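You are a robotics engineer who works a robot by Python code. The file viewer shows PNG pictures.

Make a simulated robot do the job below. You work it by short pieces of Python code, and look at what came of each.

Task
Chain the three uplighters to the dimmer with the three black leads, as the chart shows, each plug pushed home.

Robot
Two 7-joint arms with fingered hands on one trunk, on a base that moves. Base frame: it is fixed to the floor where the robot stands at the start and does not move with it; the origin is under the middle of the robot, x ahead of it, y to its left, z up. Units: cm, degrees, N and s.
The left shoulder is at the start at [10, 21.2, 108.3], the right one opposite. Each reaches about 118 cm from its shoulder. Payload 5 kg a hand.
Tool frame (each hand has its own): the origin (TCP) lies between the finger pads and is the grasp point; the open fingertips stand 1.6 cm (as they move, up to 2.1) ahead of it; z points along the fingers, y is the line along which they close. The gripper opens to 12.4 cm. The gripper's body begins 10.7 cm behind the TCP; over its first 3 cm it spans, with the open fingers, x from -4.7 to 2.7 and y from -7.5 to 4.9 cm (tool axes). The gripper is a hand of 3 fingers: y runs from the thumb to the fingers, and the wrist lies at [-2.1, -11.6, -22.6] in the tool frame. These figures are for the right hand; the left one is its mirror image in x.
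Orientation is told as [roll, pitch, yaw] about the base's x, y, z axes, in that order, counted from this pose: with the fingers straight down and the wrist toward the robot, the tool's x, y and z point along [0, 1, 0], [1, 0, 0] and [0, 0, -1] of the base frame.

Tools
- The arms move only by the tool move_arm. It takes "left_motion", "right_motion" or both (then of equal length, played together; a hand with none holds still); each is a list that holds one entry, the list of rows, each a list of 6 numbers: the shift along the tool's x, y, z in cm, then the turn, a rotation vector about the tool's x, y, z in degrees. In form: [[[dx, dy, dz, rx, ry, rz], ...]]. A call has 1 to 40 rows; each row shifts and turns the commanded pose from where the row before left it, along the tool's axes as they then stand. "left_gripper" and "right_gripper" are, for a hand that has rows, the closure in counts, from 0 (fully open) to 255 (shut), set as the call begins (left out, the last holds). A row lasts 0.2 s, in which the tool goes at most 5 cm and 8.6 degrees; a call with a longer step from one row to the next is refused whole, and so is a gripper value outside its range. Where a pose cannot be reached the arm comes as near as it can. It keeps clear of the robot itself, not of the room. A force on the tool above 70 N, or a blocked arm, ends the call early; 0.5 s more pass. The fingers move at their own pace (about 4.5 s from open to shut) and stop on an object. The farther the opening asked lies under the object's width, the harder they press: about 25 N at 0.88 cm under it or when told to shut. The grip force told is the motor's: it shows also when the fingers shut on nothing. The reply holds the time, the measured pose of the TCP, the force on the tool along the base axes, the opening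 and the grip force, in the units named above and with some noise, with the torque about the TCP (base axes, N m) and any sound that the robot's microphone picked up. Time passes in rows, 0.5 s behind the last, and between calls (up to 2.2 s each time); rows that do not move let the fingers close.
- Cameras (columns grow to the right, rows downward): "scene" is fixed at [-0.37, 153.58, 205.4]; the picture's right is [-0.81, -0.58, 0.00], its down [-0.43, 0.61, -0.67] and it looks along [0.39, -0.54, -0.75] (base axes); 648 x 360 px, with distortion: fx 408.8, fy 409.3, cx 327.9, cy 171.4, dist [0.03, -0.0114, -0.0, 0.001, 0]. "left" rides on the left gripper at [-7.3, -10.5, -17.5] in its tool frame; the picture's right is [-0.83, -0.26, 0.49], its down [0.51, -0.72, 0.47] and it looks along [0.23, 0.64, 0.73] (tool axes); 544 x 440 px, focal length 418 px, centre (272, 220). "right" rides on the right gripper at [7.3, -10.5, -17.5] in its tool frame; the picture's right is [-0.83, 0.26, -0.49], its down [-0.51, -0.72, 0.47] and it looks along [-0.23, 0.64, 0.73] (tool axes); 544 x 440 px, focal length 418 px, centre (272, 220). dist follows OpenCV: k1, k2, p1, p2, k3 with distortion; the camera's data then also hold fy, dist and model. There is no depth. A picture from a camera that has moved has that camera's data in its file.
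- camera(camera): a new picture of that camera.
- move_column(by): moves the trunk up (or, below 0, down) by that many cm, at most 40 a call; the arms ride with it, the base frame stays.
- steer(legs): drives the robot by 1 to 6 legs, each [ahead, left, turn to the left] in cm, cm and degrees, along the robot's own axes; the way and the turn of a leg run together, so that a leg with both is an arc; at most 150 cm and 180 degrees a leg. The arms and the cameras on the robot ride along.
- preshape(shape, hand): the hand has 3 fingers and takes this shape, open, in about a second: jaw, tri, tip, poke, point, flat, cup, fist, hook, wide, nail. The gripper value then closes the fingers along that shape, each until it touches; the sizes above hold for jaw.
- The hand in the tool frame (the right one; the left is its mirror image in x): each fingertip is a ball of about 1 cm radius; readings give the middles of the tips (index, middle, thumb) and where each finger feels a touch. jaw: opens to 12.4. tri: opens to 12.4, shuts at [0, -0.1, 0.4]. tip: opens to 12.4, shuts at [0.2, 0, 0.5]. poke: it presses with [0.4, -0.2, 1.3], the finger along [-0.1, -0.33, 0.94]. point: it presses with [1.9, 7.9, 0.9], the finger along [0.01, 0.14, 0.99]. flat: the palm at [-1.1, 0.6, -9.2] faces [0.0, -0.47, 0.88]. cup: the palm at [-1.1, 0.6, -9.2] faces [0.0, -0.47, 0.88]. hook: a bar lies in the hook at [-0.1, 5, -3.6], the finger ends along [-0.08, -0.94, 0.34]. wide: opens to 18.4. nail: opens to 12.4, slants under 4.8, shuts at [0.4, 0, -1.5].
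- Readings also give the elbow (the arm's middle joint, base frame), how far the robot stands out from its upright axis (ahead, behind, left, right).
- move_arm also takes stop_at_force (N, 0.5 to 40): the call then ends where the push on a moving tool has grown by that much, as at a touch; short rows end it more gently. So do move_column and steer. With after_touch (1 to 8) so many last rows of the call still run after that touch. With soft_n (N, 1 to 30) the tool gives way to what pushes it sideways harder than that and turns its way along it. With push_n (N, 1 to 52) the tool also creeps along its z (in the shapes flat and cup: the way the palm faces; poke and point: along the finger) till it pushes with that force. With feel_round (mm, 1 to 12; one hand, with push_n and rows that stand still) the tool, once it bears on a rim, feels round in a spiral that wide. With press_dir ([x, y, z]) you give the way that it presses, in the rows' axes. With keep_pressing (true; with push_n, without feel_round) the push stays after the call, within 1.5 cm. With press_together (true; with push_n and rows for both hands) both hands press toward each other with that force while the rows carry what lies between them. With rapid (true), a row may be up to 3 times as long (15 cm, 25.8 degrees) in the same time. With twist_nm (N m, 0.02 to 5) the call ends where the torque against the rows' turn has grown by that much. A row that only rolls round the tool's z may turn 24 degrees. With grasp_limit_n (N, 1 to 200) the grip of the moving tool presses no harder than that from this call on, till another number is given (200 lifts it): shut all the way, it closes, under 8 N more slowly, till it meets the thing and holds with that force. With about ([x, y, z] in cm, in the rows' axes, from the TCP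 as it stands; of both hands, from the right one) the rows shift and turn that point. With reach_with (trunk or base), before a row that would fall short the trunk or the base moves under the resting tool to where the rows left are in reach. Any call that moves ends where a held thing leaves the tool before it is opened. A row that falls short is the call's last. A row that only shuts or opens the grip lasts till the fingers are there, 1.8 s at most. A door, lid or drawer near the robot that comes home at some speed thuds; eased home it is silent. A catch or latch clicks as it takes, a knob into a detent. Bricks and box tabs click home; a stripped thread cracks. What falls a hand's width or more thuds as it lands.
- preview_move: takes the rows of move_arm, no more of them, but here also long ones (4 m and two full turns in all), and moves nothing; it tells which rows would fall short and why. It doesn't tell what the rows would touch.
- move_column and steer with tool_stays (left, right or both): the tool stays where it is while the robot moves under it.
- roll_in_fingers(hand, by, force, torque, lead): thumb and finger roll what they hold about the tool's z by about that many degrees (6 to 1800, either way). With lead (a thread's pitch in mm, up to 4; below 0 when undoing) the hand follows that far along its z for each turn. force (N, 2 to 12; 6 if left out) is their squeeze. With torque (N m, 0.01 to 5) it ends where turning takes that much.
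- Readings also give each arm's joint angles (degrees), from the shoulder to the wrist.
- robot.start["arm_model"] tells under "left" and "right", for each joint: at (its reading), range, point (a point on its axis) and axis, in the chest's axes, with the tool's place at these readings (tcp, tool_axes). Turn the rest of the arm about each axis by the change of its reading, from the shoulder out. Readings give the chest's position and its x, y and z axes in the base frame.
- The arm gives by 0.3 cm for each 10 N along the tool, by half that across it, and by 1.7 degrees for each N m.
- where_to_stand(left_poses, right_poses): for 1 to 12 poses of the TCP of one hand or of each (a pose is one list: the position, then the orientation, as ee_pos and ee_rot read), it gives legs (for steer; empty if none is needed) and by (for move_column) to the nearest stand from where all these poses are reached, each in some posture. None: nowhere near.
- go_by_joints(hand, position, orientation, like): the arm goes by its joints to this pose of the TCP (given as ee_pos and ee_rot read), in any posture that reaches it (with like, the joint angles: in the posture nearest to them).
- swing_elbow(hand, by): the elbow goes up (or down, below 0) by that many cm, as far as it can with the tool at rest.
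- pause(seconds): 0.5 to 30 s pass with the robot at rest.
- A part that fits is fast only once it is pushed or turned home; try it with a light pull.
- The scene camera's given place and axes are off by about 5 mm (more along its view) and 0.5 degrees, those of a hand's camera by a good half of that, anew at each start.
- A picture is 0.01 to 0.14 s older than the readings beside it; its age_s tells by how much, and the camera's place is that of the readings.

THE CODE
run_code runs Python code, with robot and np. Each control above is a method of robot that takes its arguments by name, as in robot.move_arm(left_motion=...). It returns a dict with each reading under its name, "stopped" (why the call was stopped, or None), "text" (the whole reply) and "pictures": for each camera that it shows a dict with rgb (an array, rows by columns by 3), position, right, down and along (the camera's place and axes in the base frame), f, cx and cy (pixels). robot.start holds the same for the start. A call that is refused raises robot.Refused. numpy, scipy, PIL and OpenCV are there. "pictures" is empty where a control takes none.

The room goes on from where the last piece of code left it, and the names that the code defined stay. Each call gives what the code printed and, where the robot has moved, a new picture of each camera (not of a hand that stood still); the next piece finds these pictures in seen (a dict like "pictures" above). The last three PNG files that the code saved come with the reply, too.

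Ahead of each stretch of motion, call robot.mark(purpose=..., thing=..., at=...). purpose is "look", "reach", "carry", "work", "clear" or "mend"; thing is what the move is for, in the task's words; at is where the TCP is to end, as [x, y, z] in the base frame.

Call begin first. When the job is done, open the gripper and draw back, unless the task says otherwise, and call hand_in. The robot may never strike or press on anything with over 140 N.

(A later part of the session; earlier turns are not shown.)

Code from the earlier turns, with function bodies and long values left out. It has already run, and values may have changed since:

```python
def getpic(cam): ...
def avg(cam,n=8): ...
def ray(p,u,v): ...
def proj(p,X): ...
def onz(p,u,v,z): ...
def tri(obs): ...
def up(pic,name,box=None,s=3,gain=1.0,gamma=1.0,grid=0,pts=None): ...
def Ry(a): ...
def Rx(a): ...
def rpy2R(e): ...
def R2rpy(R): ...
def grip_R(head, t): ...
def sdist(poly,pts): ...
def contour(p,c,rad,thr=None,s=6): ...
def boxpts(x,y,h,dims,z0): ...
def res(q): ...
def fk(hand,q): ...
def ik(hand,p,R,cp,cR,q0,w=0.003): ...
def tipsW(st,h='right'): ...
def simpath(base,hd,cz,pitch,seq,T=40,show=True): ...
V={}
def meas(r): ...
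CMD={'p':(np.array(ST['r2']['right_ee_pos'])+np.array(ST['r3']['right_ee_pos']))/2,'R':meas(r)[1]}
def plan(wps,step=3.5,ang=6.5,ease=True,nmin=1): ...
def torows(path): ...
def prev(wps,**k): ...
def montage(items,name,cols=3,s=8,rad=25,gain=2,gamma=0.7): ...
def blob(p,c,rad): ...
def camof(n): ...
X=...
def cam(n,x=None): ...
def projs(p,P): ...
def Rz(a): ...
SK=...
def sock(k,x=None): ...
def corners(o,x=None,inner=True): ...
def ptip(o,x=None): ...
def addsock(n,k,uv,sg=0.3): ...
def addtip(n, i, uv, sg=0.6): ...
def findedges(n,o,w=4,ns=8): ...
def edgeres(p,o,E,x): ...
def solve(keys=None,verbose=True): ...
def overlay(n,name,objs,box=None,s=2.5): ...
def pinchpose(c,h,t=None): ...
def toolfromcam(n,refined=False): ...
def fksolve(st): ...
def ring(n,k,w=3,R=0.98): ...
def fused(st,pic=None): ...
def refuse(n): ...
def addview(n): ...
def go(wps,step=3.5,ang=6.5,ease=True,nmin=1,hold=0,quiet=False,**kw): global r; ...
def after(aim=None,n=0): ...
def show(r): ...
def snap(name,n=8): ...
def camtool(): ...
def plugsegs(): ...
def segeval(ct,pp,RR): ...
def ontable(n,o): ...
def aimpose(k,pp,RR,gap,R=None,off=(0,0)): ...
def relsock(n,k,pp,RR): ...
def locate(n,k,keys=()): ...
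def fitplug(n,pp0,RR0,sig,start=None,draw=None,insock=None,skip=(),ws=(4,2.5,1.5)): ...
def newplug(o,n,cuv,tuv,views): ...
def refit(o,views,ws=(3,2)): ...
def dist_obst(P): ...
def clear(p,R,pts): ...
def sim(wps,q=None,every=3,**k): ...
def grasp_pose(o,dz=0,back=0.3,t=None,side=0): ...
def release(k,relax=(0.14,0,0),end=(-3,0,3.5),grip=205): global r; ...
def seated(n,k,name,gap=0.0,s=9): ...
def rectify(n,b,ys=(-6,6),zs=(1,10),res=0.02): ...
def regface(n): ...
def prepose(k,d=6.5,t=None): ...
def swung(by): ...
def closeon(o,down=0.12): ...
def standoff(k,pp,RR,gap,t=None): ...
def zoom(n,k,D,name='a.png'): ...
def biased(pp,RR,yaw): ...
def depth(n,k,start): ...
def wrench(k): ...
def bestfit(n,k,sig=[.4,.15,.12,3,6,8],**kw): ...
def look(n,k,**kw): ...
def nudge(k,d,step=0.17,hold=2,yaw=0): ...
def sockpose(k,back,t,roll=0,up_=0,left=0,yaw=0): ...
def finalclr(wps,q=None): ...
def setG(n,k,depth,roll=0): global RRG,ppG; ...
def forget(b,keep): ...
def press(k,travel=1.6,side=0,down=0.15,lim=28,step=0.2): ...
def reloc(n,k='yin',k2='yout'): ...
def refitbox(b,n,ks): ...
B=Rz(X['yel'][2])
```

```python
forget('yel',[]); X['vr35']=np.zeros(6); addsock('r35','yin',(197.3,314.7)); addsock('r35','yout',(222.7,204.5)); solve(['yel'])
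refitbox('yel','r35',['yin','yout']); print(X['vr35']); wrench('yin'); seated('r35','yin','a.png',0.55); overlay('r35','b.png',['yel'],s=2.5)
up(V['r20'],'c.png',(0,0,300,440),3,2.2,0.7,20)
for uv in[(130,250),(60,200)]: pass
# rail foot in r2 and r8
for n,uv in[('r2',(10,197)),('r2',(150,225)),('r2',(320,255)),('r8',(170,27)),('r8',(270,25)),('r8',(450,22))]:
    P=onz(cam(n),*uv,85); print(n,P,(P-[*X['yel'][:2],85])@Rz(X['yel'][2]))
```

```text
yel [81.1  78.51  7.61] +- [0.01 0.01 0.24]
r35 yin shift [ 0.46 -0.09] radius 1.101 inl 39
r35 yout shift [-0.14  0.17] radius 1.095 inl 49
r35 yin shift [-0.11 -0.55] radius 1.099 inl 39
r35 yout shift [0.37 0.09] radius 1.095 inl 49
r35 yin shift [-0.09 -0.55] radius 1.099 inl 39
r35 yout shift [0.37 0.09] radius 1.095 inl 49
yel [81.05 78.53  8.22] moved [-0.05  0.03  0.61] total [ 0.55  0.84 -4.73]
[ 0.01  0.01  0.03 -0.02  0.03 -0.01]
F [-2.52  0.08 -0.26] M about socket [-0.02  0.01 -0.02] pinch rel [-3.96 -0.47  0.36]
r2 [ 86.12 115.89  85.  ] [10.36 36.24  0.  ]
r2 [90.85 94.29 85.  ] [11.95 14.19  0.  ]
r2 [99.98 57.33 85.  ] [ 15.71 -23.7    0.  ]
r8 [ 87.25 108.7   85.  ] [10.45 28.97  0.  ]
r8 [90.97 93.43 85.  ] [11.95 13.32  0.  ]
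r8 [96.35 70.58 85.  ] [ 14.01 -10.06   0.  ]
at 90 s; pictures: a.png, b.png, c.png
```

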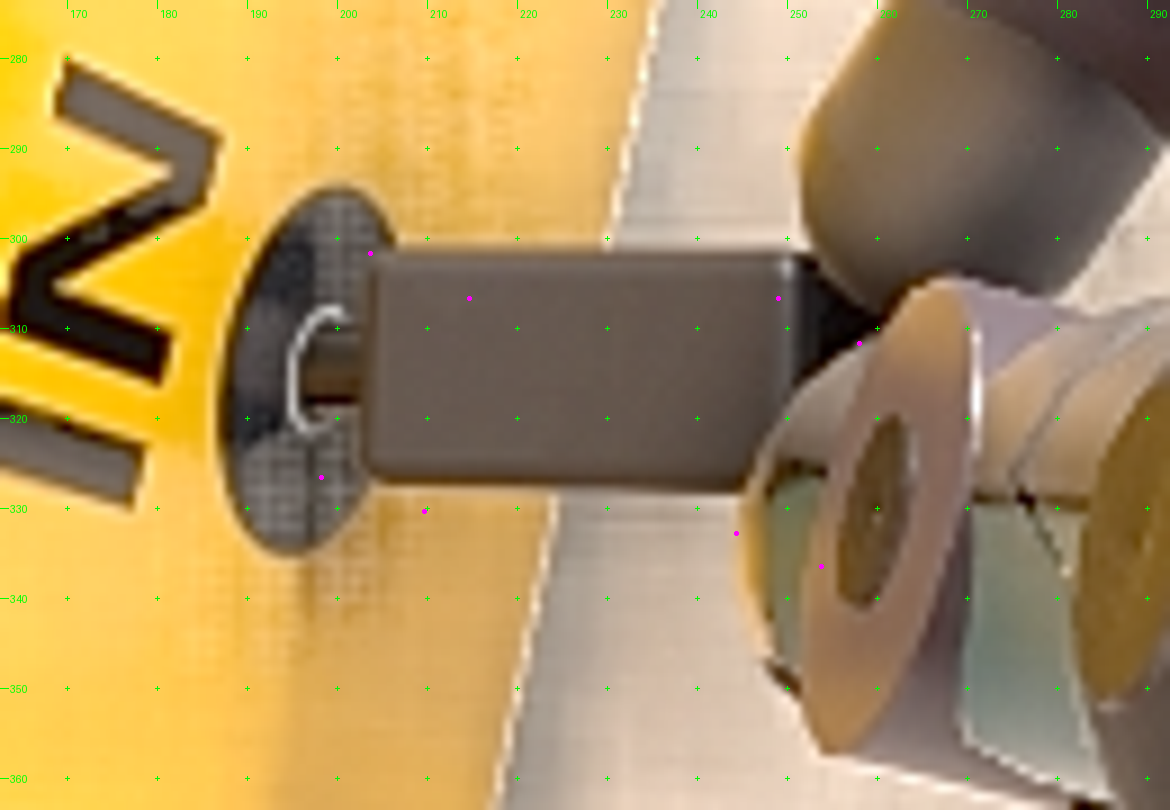

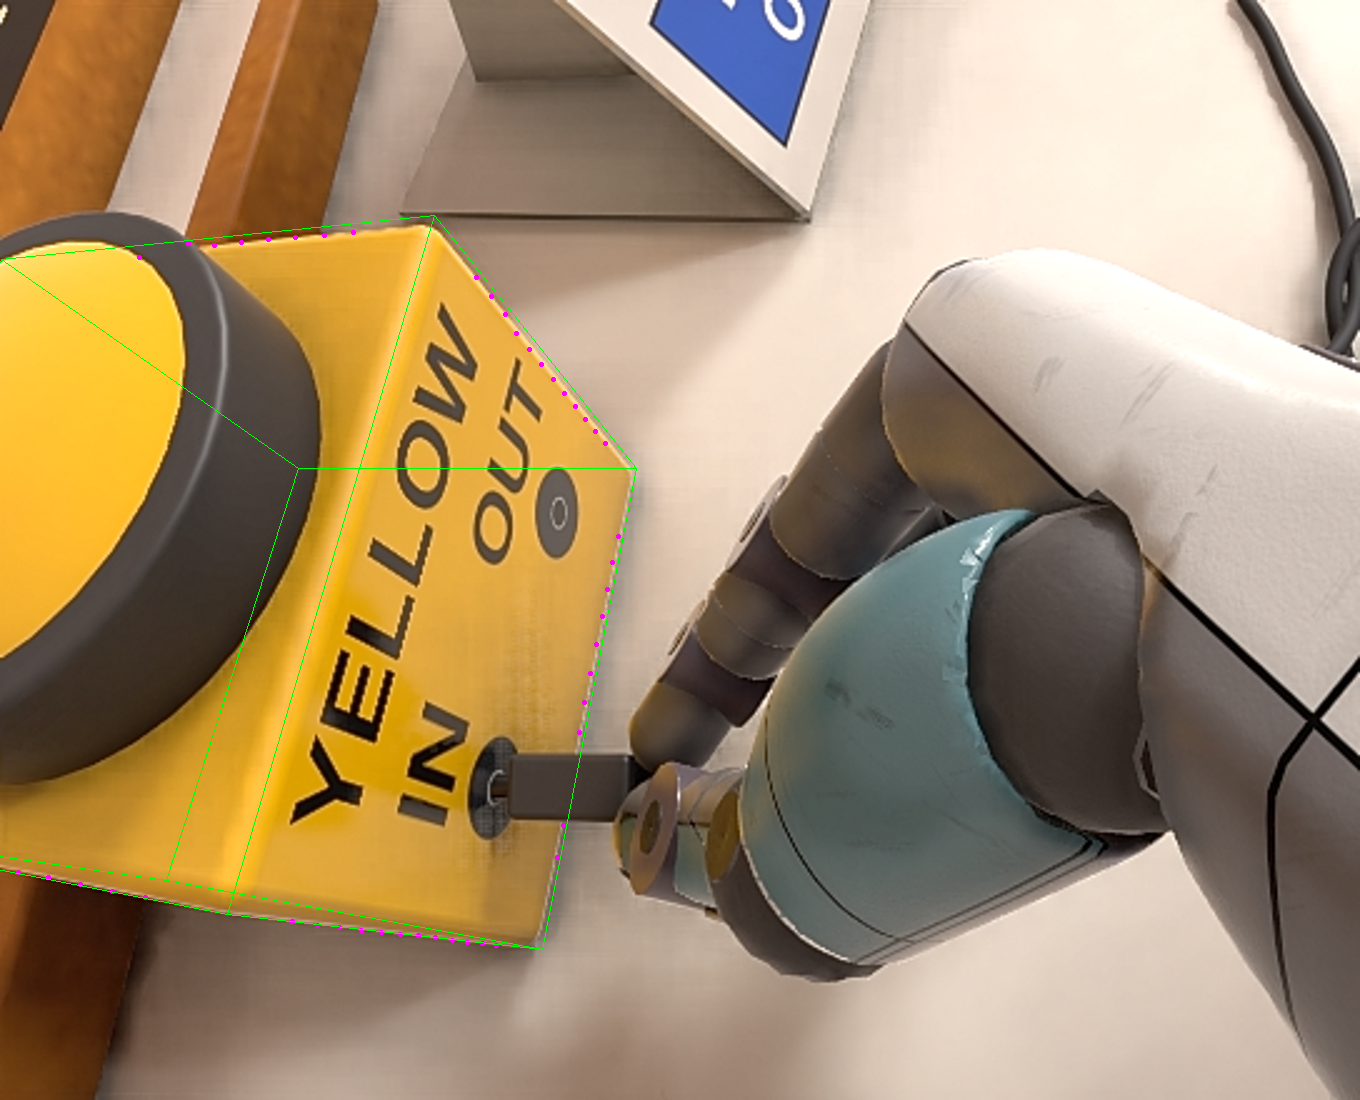

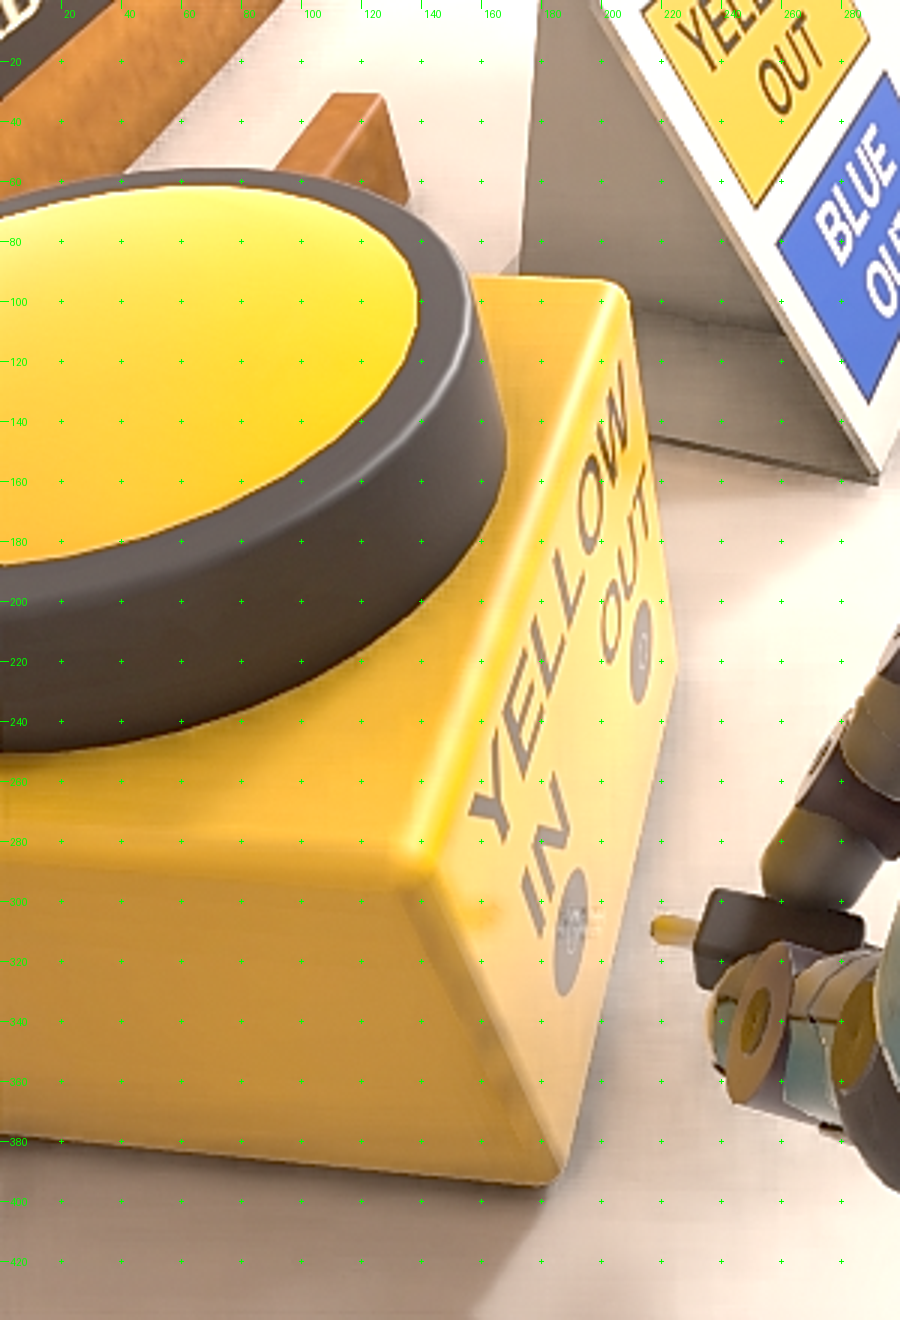

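```python
B=Rz(X['yel'][2])
go([(CMD['p']+B@[0.05,0.45,-0.12],CMD['R']),(CMD['p']+B@[0.7,0.6,-0.15],CMD['R'])],step=0.17,ease=False,hold=2); wrench('yin')
reloc('r36')
```

```text
stopped None
t 94.4
right_ee_pos [76.65, 81.15, 89.54]
right_ee_rot [45.1, 21.1, -81.3]
right_ft_force [-8.6, -3.6, -0.7]
right_mean force [-9.46, -3.69, -0.44]
right_wrist_torque [-0.02, 0.07, -0.07]
right_gripper_width 0.27
right_grasp_force 4.9
right_fingertips [[0.28, 1.19, 0.55], [-1.25, -0.37, -6.59], [-0.23, -0.96, 0.3]]
right_touch [[0.51, 0.83, 1.01], None, [-0.09, -0.22, 0.73]]
right_joint angles [79.2, 20.5, -63.2, 81.9, 17.8, -79.9, 148.3]
right_elbow [24.22, 56.32, 103.71]
chest position [-10.87, 97.23, 128.84]
pos [76.55 81.26 89.46] meas-aim [-0.23 -0.12  0.18] [-0.04  0.03 -0.11] rows 9
F [-9.89 -2.3  -0.44] M about socket [0.   0.   0.03] pinch rel [-3.5   0.04  0.39]
r36 yout shift [-3.71  3.52] radius 1.109 inl 44
[ 0.16 -0.14 -0.03  0.09  0.12 -0.02]
F [-9.89 -2.3  -0.44] M about socket [ 0.   -0.    0.01] pinch rel [-3.69 -0.14  0.41]
at 94 s; pictures: scene, right, a.png
```

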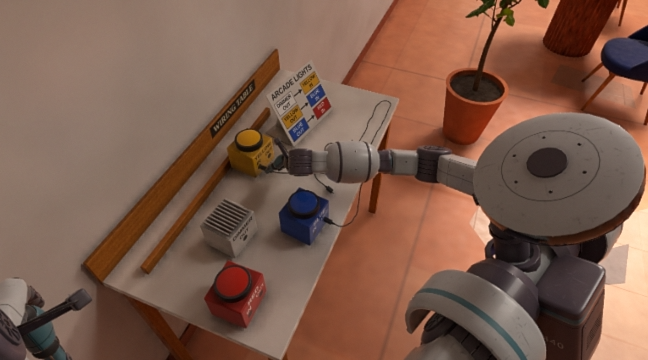

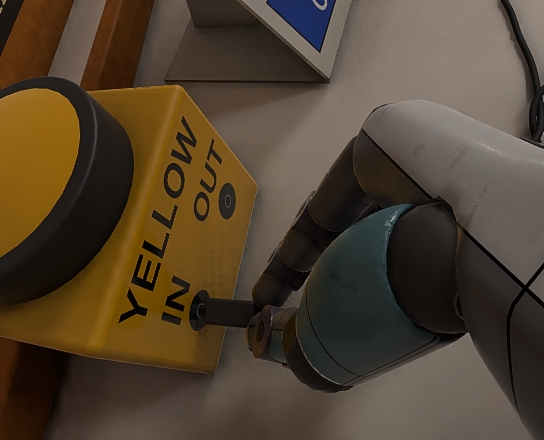

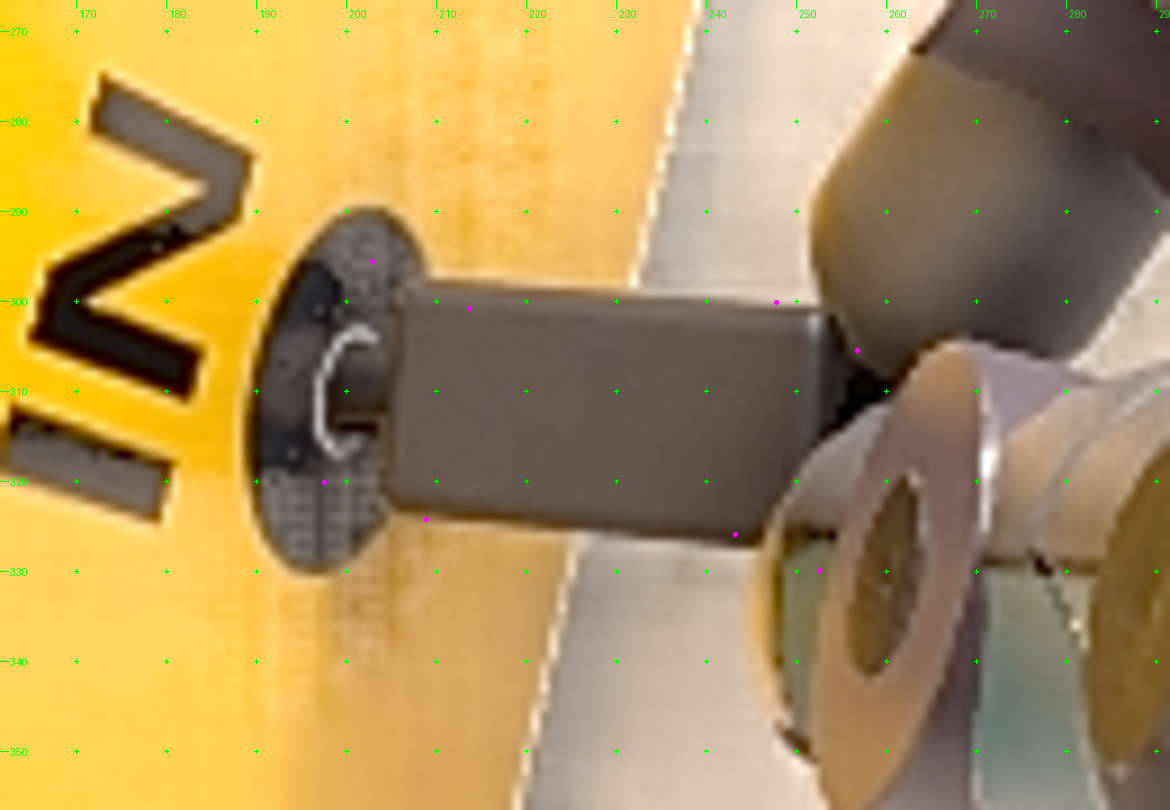

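```python
X['vr36']=np.zeros(6); refitbox('yel','r36',['yin','yout']); wrench('yin')
def railgap(): 
    c=np.array([*X['yel'][:2],0])+Rz(X['yel'][2])@[11.9,6.3,0]; print('rail gap',((np.array([90.9,93.8,0])-c)@Rz(13.4))[0])
railgap()
nudge('yin',[0.9,0.2,-0.15],step=0.17,hold=2)
snap('r37'); refitbox('yel','r37',['yin','yout']); wrench('yin'); railgap(); seated('r37','yin','a.png',0.13)
```

```text
r36 yin shift [ 1.7  -3.84] radius 1.096 inl 22
r36 yout shift [-3.76  3.37] radius 1.108 inl 44
r36 yin shift [-0.61 -1.31] radius 1.113 inl 19
r36 yout shift [-0.25  2.35] radius 1.122 inl 20
r36 yin shift [ 0.2 -1.8] radius 1.100 inl 16
r36 yout shift [0.05 1.98] radius 1.135 inl 24
yel [81.46 78.38 10.65] moved [ 0.42 -0.16  2.42] total [ 0.96  0.68 -2.31]
F [-9.98 -1.88 -0.44] M about socket [ 0.01 -0.04  0.05] pinch rel [-3.69  0.35  0.78]
rail gap 0.5648888074136177
stopped None
t 96.3
right_ee_pos [77.35, 81.57, 89.4]
right_ee_rot [45.1, 21.1, -81.3]
right_ft_force [-14.7, -3.6, 2.8]
right_mean force [-15.79, -3.9, 2.93]
right_wrist_torque [0.0, 0.12, 0.05]
right_gripper_width 0.28
right_grasp_force 4.7
right_fingertips [[0.29, 1.29, 0.46], [-1.25, -0.37, -6.59], [-0.68, -0.93, 0.32]]
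right_touch [[0.14, 0.8, 0.88], None, [-0.47, -0.46, 0.79]]
right_joint angles [79.6, 19.4, -63.1, 80.2, 17.8, -79.4, 147.8]
right_elbow [24.49, 57.34, 103.84]
chest position [-11.02, 97.19, 128.96]
pos [77.3  81.72 89.54] meas-aim [-0.16  0.16 -0.15] [0.21 0.19 0.08] rows 8
F [-16.24  -0.92   2.93] M about socket [0.05 0.12 0.2 ] pinch rel [-2.91  0.74  0.48]
r37 yin shift [-4.14  0.52] radius 1.078 inl 16
r37 yout shift [2.23 1.58] radius 1.154 inl 20
r37 yin shift [-2.24  0.5 ] radius 1.021 inl 25
r37 yout shift [1.09 5.21] radius 1.100 inl 46
r37 yin shift [0.53 0.11] radius 1.015 inl 26
r37 yout shift [0.2  2.29] radius 1.112 inl 49
yel [81.64 78.58  5.71] moved [ 0.18  0.2  -4.94] total [ 1.14  0.89 -7.25]
F [-16.1   -2.31   2.93] M about socket [0.04 0.09 0.18] pinch rel [-3.41  0.24  0.77]
rail gap -0.1025852449384947
at 96 s; pictures: scene, right, a.png
```

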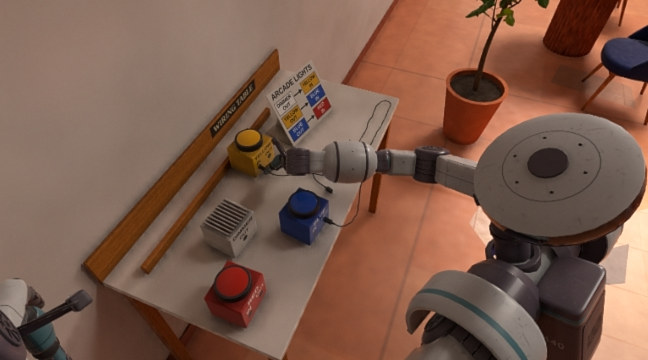

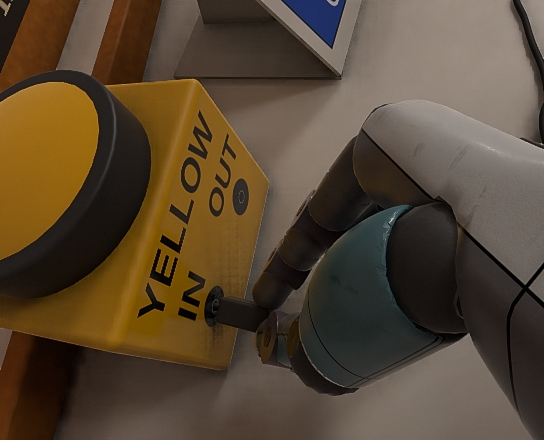

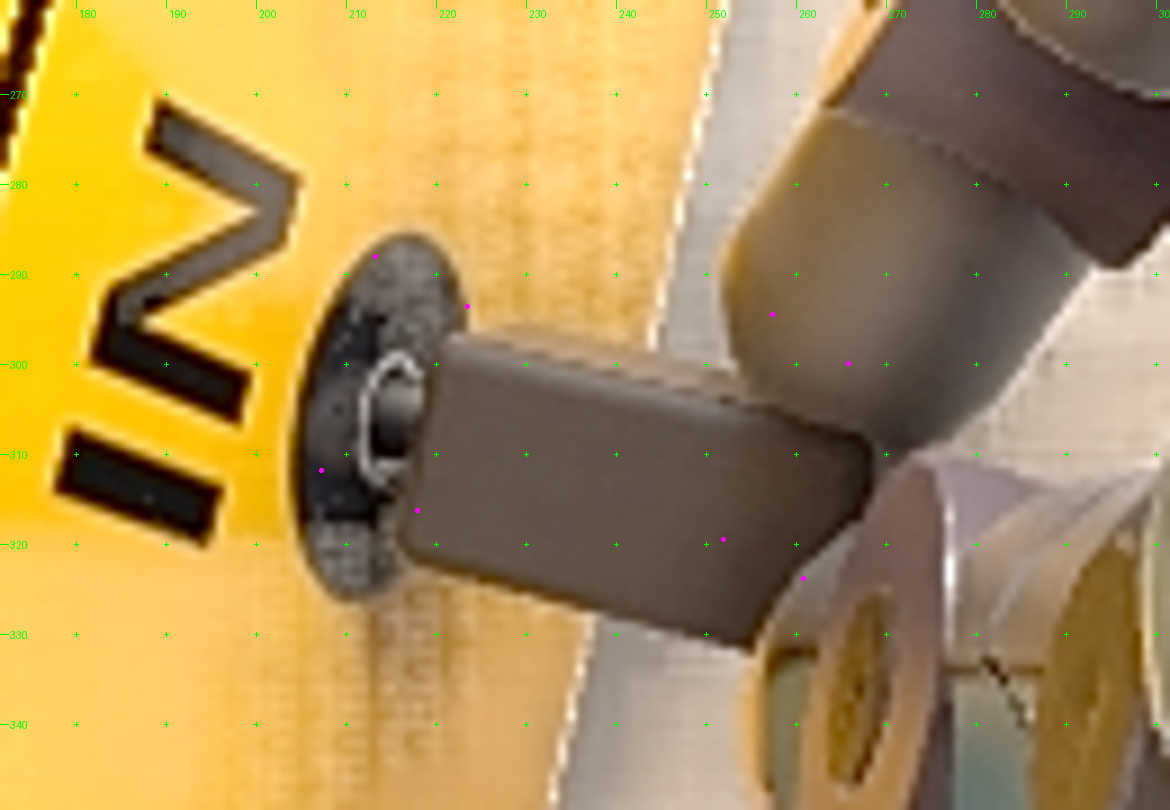

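```python
forget('yel',[]); X['vr37']=np.zeros(6); addsock('r37','yin',(213.7,306)); addsock('r37','yout',(240.5,197.3)); solve(['yel']); refitbox('yel','r37',['yin','yout']); wrench('yin'); railgap()
B=Rz(X['yel'][2])
for t,ro in[(35,0),(33,0),(38,8)]: print(t,ro,finalclr([sockpose('yin',4.3,t,ro,yaw=4)]))
robot.mark(purpose='mend',thing='grip on the plug in the yellow uplighter IN',at=[float(a) for a in sockpose('yin',4.2,33,0)[0]])
nudge('yin',[-0.85,-0.35,0.0],step=0.3,hold=0)
p1=CMD['p']+B@[-0.15,0,0]; R1=CMD['R']; p0=CMD['p']; CMD['p']=p1
path=[(p1,R1)]*3+plan([sockpose('yin',4.2,33,2,up_=0.2,yaw=4)],.3,5); CMD['p']=p0
r=robot.move_arm(right_motion=[torows(path)],right_gripper=210); after(path[-1])
snap('r38'); refitbox('yel','r38',['yin','yout']); wrench('yin'); railgap(); seated('r38','yin','a.png',0.6)
```

```text
yel [81.36 78.87  5.9 ] +- [0.01 0.01 0.24]
r37 yin shift [ 0.66 -0.63] radius 1.100 inl 41
r37 yout shift [-0.02 -0.38] radius 1.093 inl 49
r37 yin shift [-0.04 -0.55] radius 1.101 inl 40
r37 yout shift [0.38 0.13] radius 1.093 inl 49
r37 yin shift [-0.06 -0.59] radius 1.100 inl 40
r37 yout shift [0.28 0.13] radius 1.092 inl 49
yel [81.29 78.87  6.51] moved [-0.07  0.01  0.61] total [ 0.79  1.18 -6.45]
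F [-16.13  -2.08   2.93] M about socket [0.02 0.14 0.12] pinch rel [-3.1   0.01  0.4 ]
rail gap 0.23753050788031557
35 0 q [ 85.  14. -72.  75.  12. -94. 140.] e0.0 elb [ 28.  61. 107.] wr [ 60.  91. 107.] min 1.4 fore0.4 blu low 2.5
33 0 q [ 86.  14. -72.  74.  14. -94. 139.] e0.0 elb [ 28.  62. 107.] wr [ 61.  91. 107.] min 1.7 fore0.4 blu low 2.5
38 8 q [ 83.  16. -69.  77.  15. -90. 143.] e0.0 elb [ 27.  59. 106.] wr [ 60.  89. 107.] min 2.4 fore0.0 blu low 2.5
stopped None
t 97.3
right_ee_pos [76.96, 81.46, 89.53]
right_ee_rot [45.5, 21.2, -81.0]
right_ft_force [-2.3, -0.1, 2.6]
right_wrist_torque [-0.01, -0.01, 0.0]
right_gripper_width 0.26
right_grasp_force 5.5
right_fingertips [[0.29, 1.2, 0.52], [-1.25, -0.37, -6.59], [-0.47, -0.97, 0.31]]
right_touch [[0.05, 0.53, 0.95], None, [-0.3, -0.5, 0.96]]
right_joint angles [79.6, 20.2, -63.6, 81.1, 17.9, -79.2, 148.4]
right_elbow [24.3, 56.74, 104.23]
chest position [-10.82, 97.24, 128.92]
pos [77.03 81.51 89.5 ] meas-aim [0.55 0.22 0.03] [ 0.01 -0.34  0.11] rows 4
F [-2.3   0.16  2.6 ] M about socket [-0.02  0.08 -0.01] pinch rel [-3.38 -0.18  0.44]
stopped None
t 99.6
right_ee_pos [76.25, 81.49, 89.08]
right_ee_rot [32.7, 2.6, -83.7]
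right_ft_force [-0.1, 0.9, -0.8]
right_wrist_torque [-0.04, -0.02, 0.01]
right_gripper_width 2.39
right_grasp_force 0.0
right_fingertips [[0.11, 2.12, 0.51], [-1.15, -0.32, -5.65], [-0.05, -2.17, 0.31]]
right_joint angles [85.6, 14.5, -71.5, 74.6, 15.5, -93.8, 139.1]
right_elbow [28.21, 60.91, 106.85]
chest position [-10.78, 97.25, 128.92]
pos [76.16 81.51 89.09] meas-aim [-0.07 -0.15 -0.28] [ 0.07  0.13 -0.09] rows 0
r38 yin shift [ 0.47 -1.44] radius 1.104 inl 41
r38 yout shift [ 0.82 -0.84] radius 1.095 inl 49
r38 yin shift [-0.18 -0.33] radius 1.105 inl 41
r38 yout shift [-0.02 -0.  ] radius 1.095 inl 49
r38 yin shift [-0.15 -0.32] radius 1.105 inl 41
r38 yout shift [-0.03  0.04] radius 1.095 inl 49
yel [81.27 78.81  6.34] moved [-0.02 -0.06 -0.17] total [ 0.77  1.12 -6.61]
F [ 0.    0.91 -0.8 ] M about socket [-0.04 -0.05 -0.03] pinch rel [-4.27 -0.1  -0.11]
rail gap 0.259611015855465
at 100 s; pictures: scene, right, a.png
```

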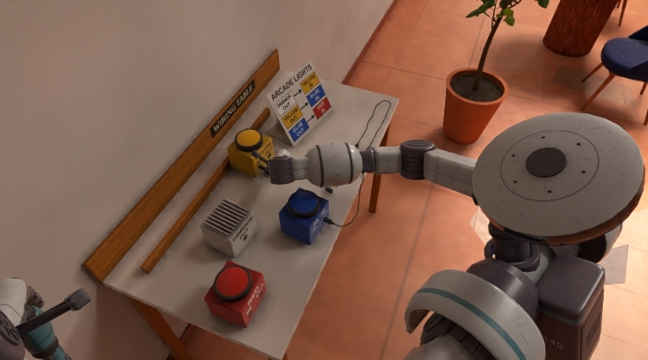

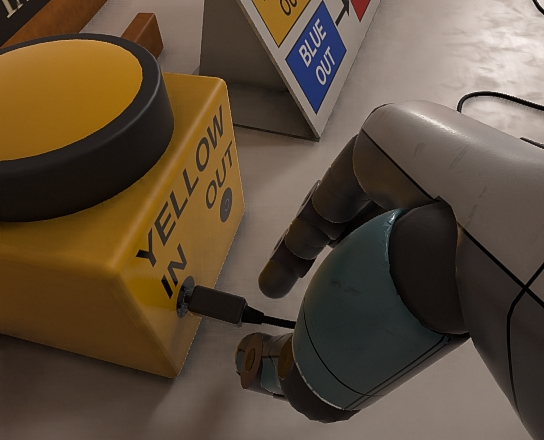

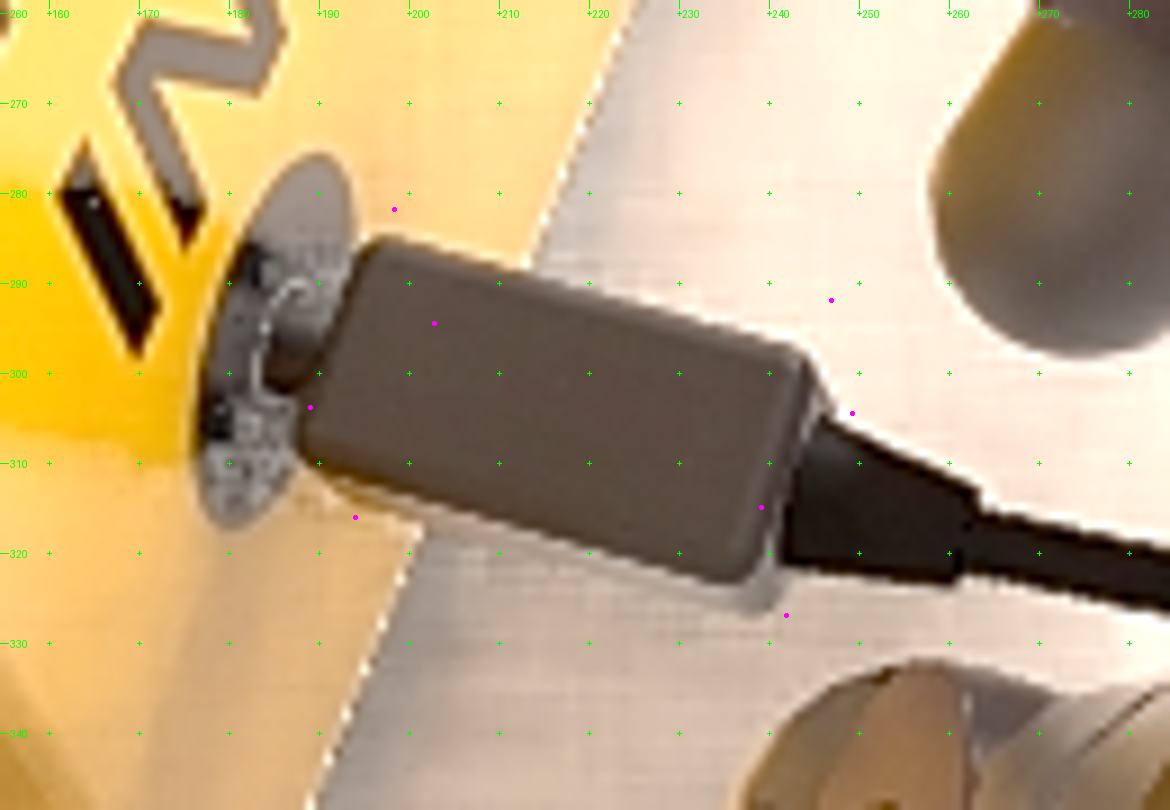

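```python
go([(CMD['p']+B@[0.2,0.15,0.33],CMD['R'])],nmin=2,ease=False,hold=4,right_gripper=255,grasp_limit_n=18); wrench('yin')
reloc('r39')
```

```text
stopped None
t 101.3
right_ee_pos [76.45, 81.7, 89.58]
right_ee_rot [32.8, 2.6, -83.8]
right_ft_force [0.0, -0.1, 1.0]
right_mean force [-0.54, -0.16, 0.31]
right_wrist_torque [-0.03, 0.02, -0.02]
right_gripper_width 0.21
right_grasp_force 5.1
right_fingertips [[0.3, 1.21, 0.68], [-1.32, -0.39, -5.66], [0.03, -0.94, 0.35]]
right_touch [[0.53, 0.73, 0.99], None, [0.03, -0.09, 0.7]]
right_joint angles [85.9, 14.1, -71.3, 74.3, 15.5, -93.9, 138.9]
right_elbow [28.06, 61.27, 107.41]
chest position [-10.8, 97.24, 128.92]
pos [76.41 81.79 89.57] meas-aim [0.08 0.11 0.19] [ 0.07 -0.13 -0.  ] rows 6
F [-0.55 -0.1   0.31] M about socket [-0.03  0.03 -0.01] pinch rel [-3.98  0.15  0.41]
r39 yout shift [-1.01 -1.5 ] radius 1.101 inl 49
[ 0.03  0.06  0.06 -0.04  0.05 -0.01]
F [-0.55 -0.1   0.31] M about socket [-0.03  0.03 -0.01] pinch rel [-4.02  0.16  0.31]
at 101 s; pictures: scene, right, a.png
```

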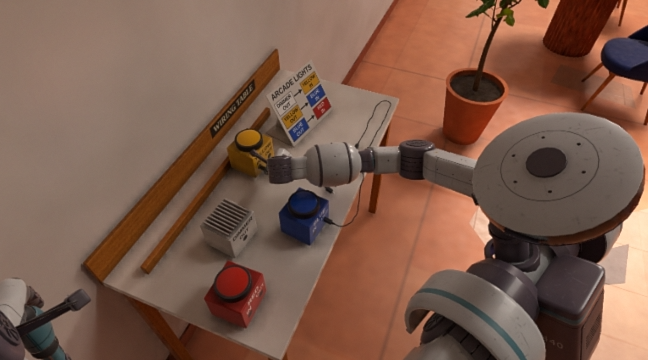

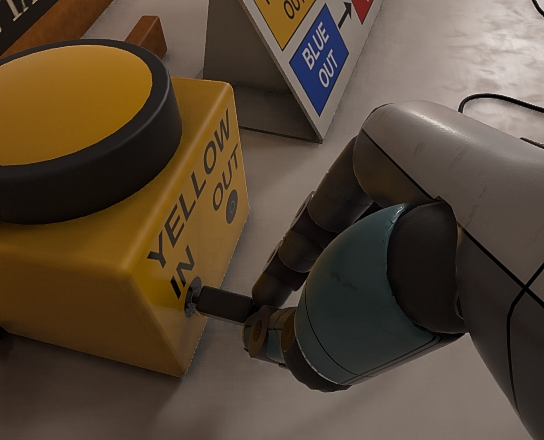

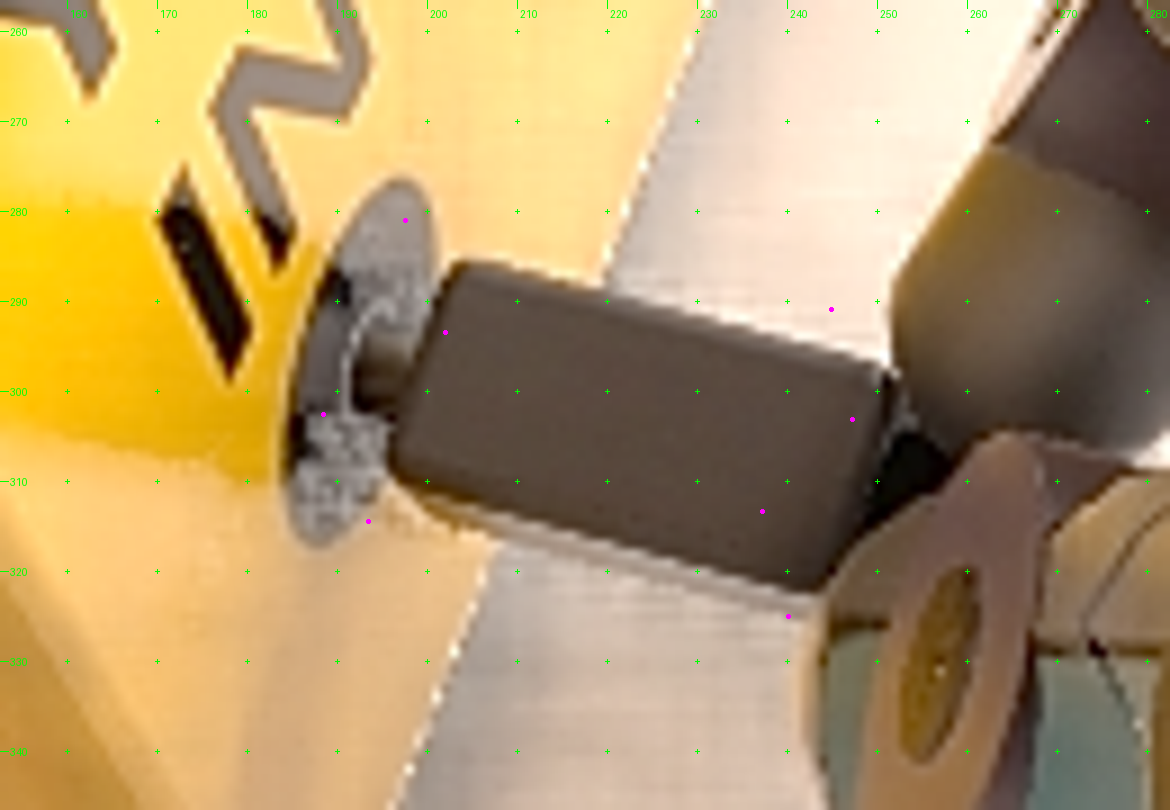

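```python
robot.mark(purpose='work',thing='plug into the yellow uplighter IN',at=[float(a) for a in CMD['p']+B@[0.7,0,0]])
nudge('yin',[1.1,0.12,-0.05],step=0.2,hold=2)
snap('r40'); refitbox('yel','r40',['yin','yout']); wrench('yin'); railgap(); seated('r40','yin','a.png',0.13)
```

```text
stopped None
t 103.0
right_ee_pos [77.05, 81.61, 89.58]
right_ee_rot [32.6, 2.5, -83.9]
right_ft_force [-14.6, -4.3, 2.6]
right_mean force [-14.41, -4.49, 1.28]
right_wrist_torque [-0.02, 0.05, -0.11]
right_gripper_width 0.05
right_grasp_force 5.5
right_fingertips [[0.3, 1.21, 0.68], [-1.38, -0.5, -6.33], [-0.17, -0.87, 0.34]]
right_touch [[0.63, 0.67, 0.93], None, [0.03, -0.16, 0.78]]
right_joint angles [86.2, 13.2, -71.0, 72.3, 15.4, -93.4, 138.3]
right_elbow [28.95, 61.61, 107.51]
chest position [-10.92, 97.23, 128.93]
heard snap
pos [77.05 81.73 89.65] meas-aim [-0.4  -0.3   0.22] [-0.12  0.14 -0.19] rows 8
F [-14.82  -2.87   1.28] M about socket [ 0.01 -0.01  0.01] pinch rel [-3.35  0.03  0.48]
r40 yin shift [-2.37 -1.43] radius 1.109 inl 42
r40 yout shift [-1.81 -1.21] radius 1.103 inl 49
r40 yin shift [-0.2  -0.31] radius 1.105 inl 42
r40 yout shift [ 0.03 -0.1 ] radius 1.099 inl 49
r40 yin shift [-0.21 -0.31] radius 1.105 inl 42
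r40 yout shift [ 0.04 -0.11] radius 1.099 inl 49
yel [81.38 78.82  6.4 ] moved [0.11 0.01 0.06] total [ 0.88  1.13 -6.56]
F [-14.82  -2.86   1.28] M about socket [0.   0.01 0.01] pinch rel [-3.46  0.03  0.4 ]
rail gap 0.1553931483603122
at 103 s; pictures: scene, right, a.png
```

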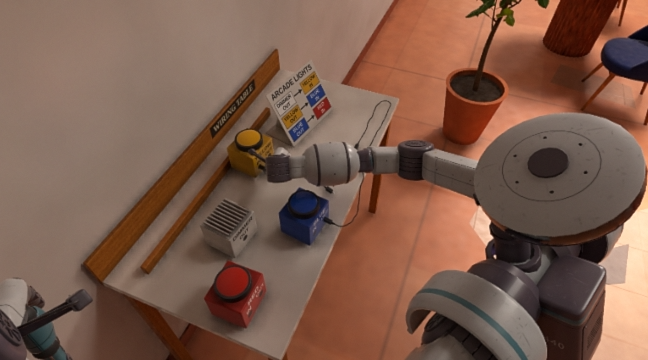

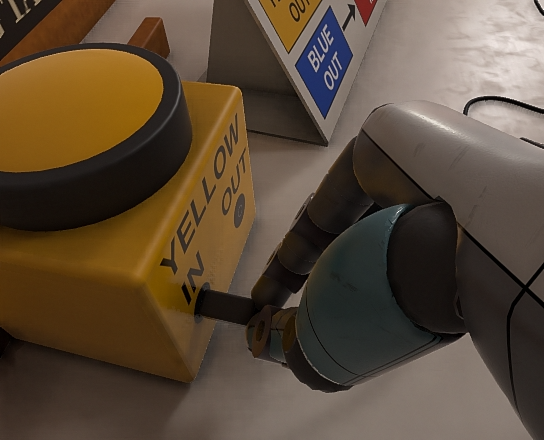

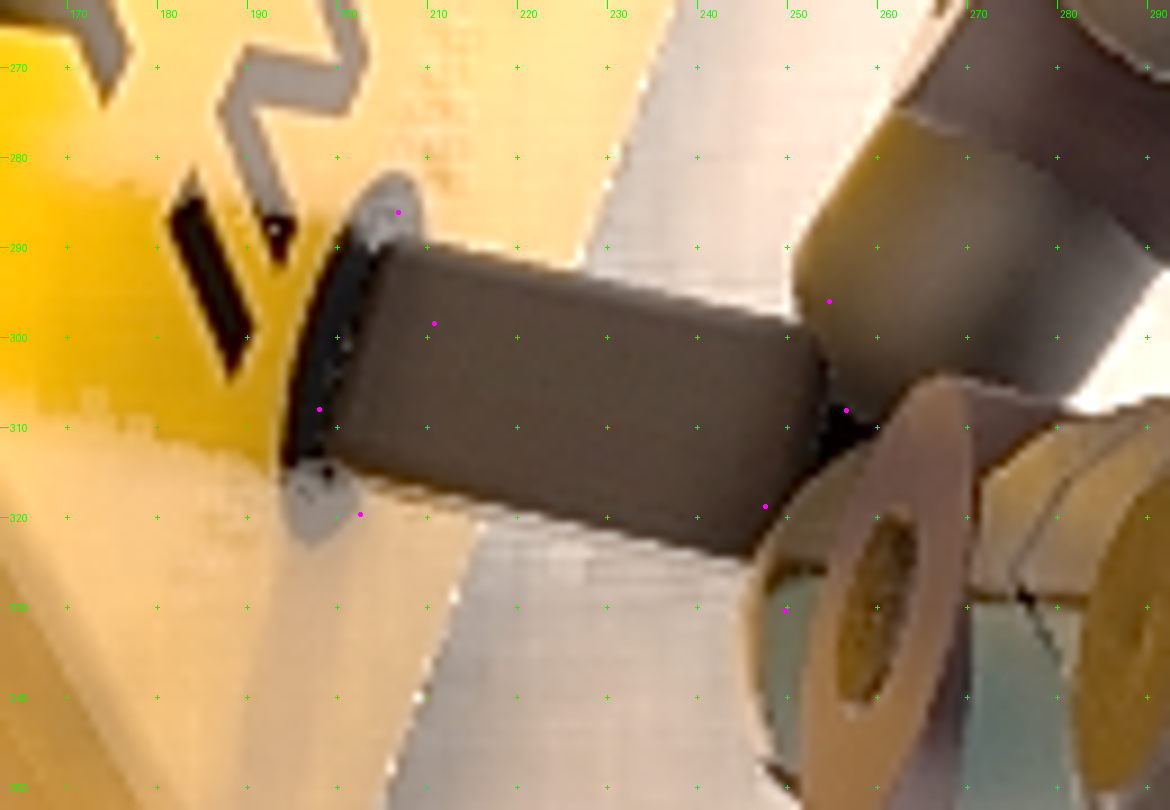

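```python
nudge('yin',[-1.0,-0.12,0.0],step=0.3,hold=2)
def release(k,relax=(0.0,0,0),end=(-1.5,0,4),grip=205,n=3):
    global r
    B=Rz(X[SK[k][0]][2]); p,R=CMD['p'],CMD['R']; p1=p+B@np.array(relax); e=B@np.array(end,float)
    path=[(p1,R)]*n+[(p1+e*s,R) for s in(.12,.35,.65,.88,1)]
    r=robot.move_arm(right_motion=[torows(path)],right_gripper=grip,grasp_limit_n=200); return after(path[-1],len(path))
robot.mark(purpose='clear',thing='plug in the yellow uplighter IN',at=[75,81.5,93.5])
release('yin')
reloc('r41')
W=[pinchpose([70,72,96],40,33),pinchpose([64,59.5,94],85,35)]; sim(W)
```

```text
stopped None
t 104.3
right_ee_pos [76.59, 81.68, 89.46]
right_ee_rot [33.1, 2.5, -83.6]
right_ft_force [3.9, -0.3, 2.6]
right_mean force [3.78, -0.59, 2.08]
right_wrist_torque [0.0, 0.02, -0.03]
right_gripper_width 0.01
right_grasp_force 4.5
right_fingertips [[0.29, 0.97, 0.46], [-1.38, -0.5, -6.33], [0.14, -0.87, 0.32]]
right_touch [[0.29, 0.42, 0.84], None, [0.03, -0.18, 0.85]]
right_joint angles [86.1, 14.2, -71.8, 74.1, 15.7, -93.6, 139.3]
right_elbow [28.27, 61.12, 107.36]
chest position [-10.79, 97.29, 128.86]
pos [76.53 81.73 89.42] meas-aim [ 0.47  0.23 -0.15] [ 0.03 -0.39  0.22] rows 6
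F [ 3.69 -1.01  2.08] M about socket [0.01 0.13 0.01] pinch rel [-3.97  0.09  0.26]
stopped None
t 107.8
right_ee_pos [75.02, 81.29, 93.28]
right_ee_rot [32.9, 2.6, -83.6]
right_ft_force [0.1, -1.1, 0.2]
right_wrist_torque [0.0, -0.01, 0.0]
right_gripper_width 2.56
right_grasp_force 0.1
right_fingertips [[0.21, 2.3, 0.47], [-1.21, -0.44, -5.79], [-0.02, -2.36, 0.32]]
right_joint angles [86.9, 16.1, -69.8, 79.6, 16.5, -98.1, 137.9]
right_elbow [28.03, 59.81, 108.24]
chest position [-10.81, 97.29, 128.86]
pos [74.94 81.35 93.33] meas-aim [-0.1  -0.22 -0.1 ] [0.06 0.15 0.06] rows 8
r41 yout shift [ 1.46 -0.16] radius 1.095 inl 49
[-0.07  0.    0.04  0.01 -0.06  0.01]
F [-0.02 -1.1   0.2 ] M about socket [0.05 0.   0.07] pinch rel [-5.49 -0.11  4.14]
0 [75. 81. 94.] [ 87.  18. -70.  82.  17. -97. 136.] e0.0 elb [ 28.  58. 108.] clr 6.1 hand blu | fing 4.9 1 yel
3 [71. 75. 96.] [ 86.  31. -69.  95.  22. -85. 124.] e0.0 elb [ 22.  48. 110.] clr 9.9 fore0.0 blu | fing 8.2 1 yel
6 [68. 69. 96.] [ 85.  44. -69. 100.  31. -67. 108.] e0.0 elb [ 16.  41. 112.] clr 13.4 hand chart | fing 7.8 3 chart
9 [66. 64. 96.] [ 86.  53. -70.  98.  50. -47.  82.] e0.0 elb [ 10.  36. 115.] clr 14.3 hand chart | fing 9.0 3 chart
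12 [64. 60. 94.] [ 85.  57. -69.  89.  80. -38.  42.] e0.0 elb [  8.  34. 115.] clr 14.4 hand chart | fing 10.1 4 chart
13 [64. 59. 94.] [ 85.  56. -68.  88.  85. -39.  36.] e0.0 elb [  8.  34. 115.] clr 14.3 hand table | fing 10.2 4 chart
at 108 s; pictures: scene, right, a.png
```

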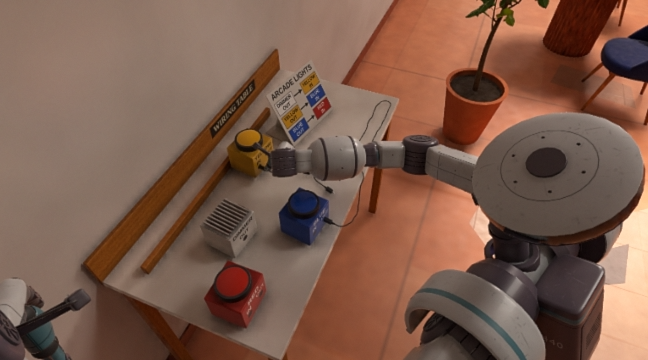

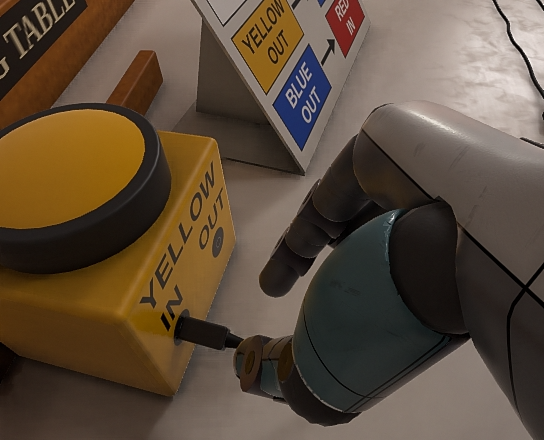

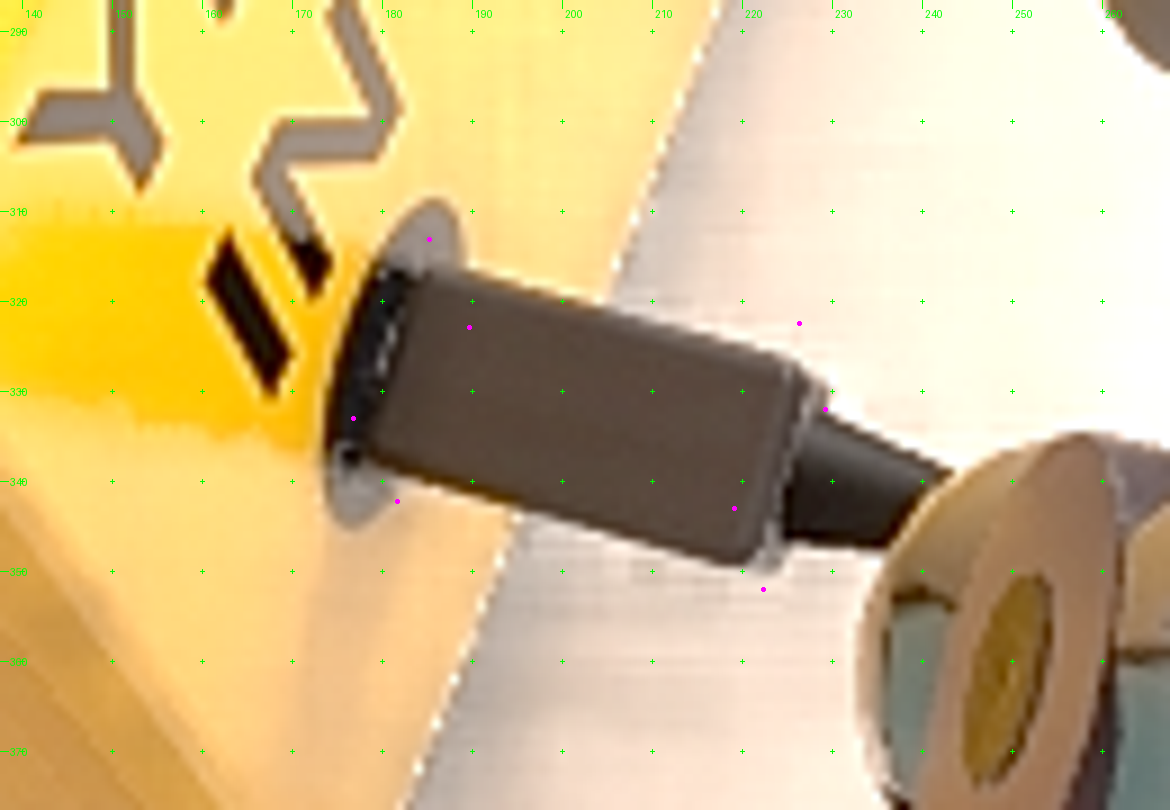

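```python
robot.mark(purpose='reach',thing='second plug of the second black lead',at=[64,63,86.7])
go([pinchpose([70,72,95.5],40,33),pinchpose([64,59,92],85,32)])
snap('r42'); Sx=avg('scene',8); up(Sx,'a.png',(230,90,410,250),7,1.4,0.8); up(V['r42'],'b.png',None,2.5,2,0.8,20)
```

```text
stopped None
t 111.1
right_ee_pos [63.58, 58.9, 92.6]
right_ee_rot [32.0, 0.3, -9.3]
right_ft_force [0.0, 0.0, -0.7]
right_wrist_torque [0.0, -0.01, 0.01]
right_gripper_width 2.56
right_grasp_force 0.0
right_fingertips [[0.21, 2.3, 0.47], [-1.21, -0.44, -5.79], [-0.02, -2.36, 0.32]]
right_joint angles [87.3, 56.9, -73.7, 88.9, 81.1, -37.0, 39.5]
right_elbow [7.92, 34.52, 116.39]
chest position [-10.8, 97.28, 128.81]
pos [63.59 58.99 92.55] meas-aim [-0.29  0.37  0.31] [-0.03 -0.1  -0.19] rows 14
at 111 s; pictures: scene, right, a.png, b.png
```

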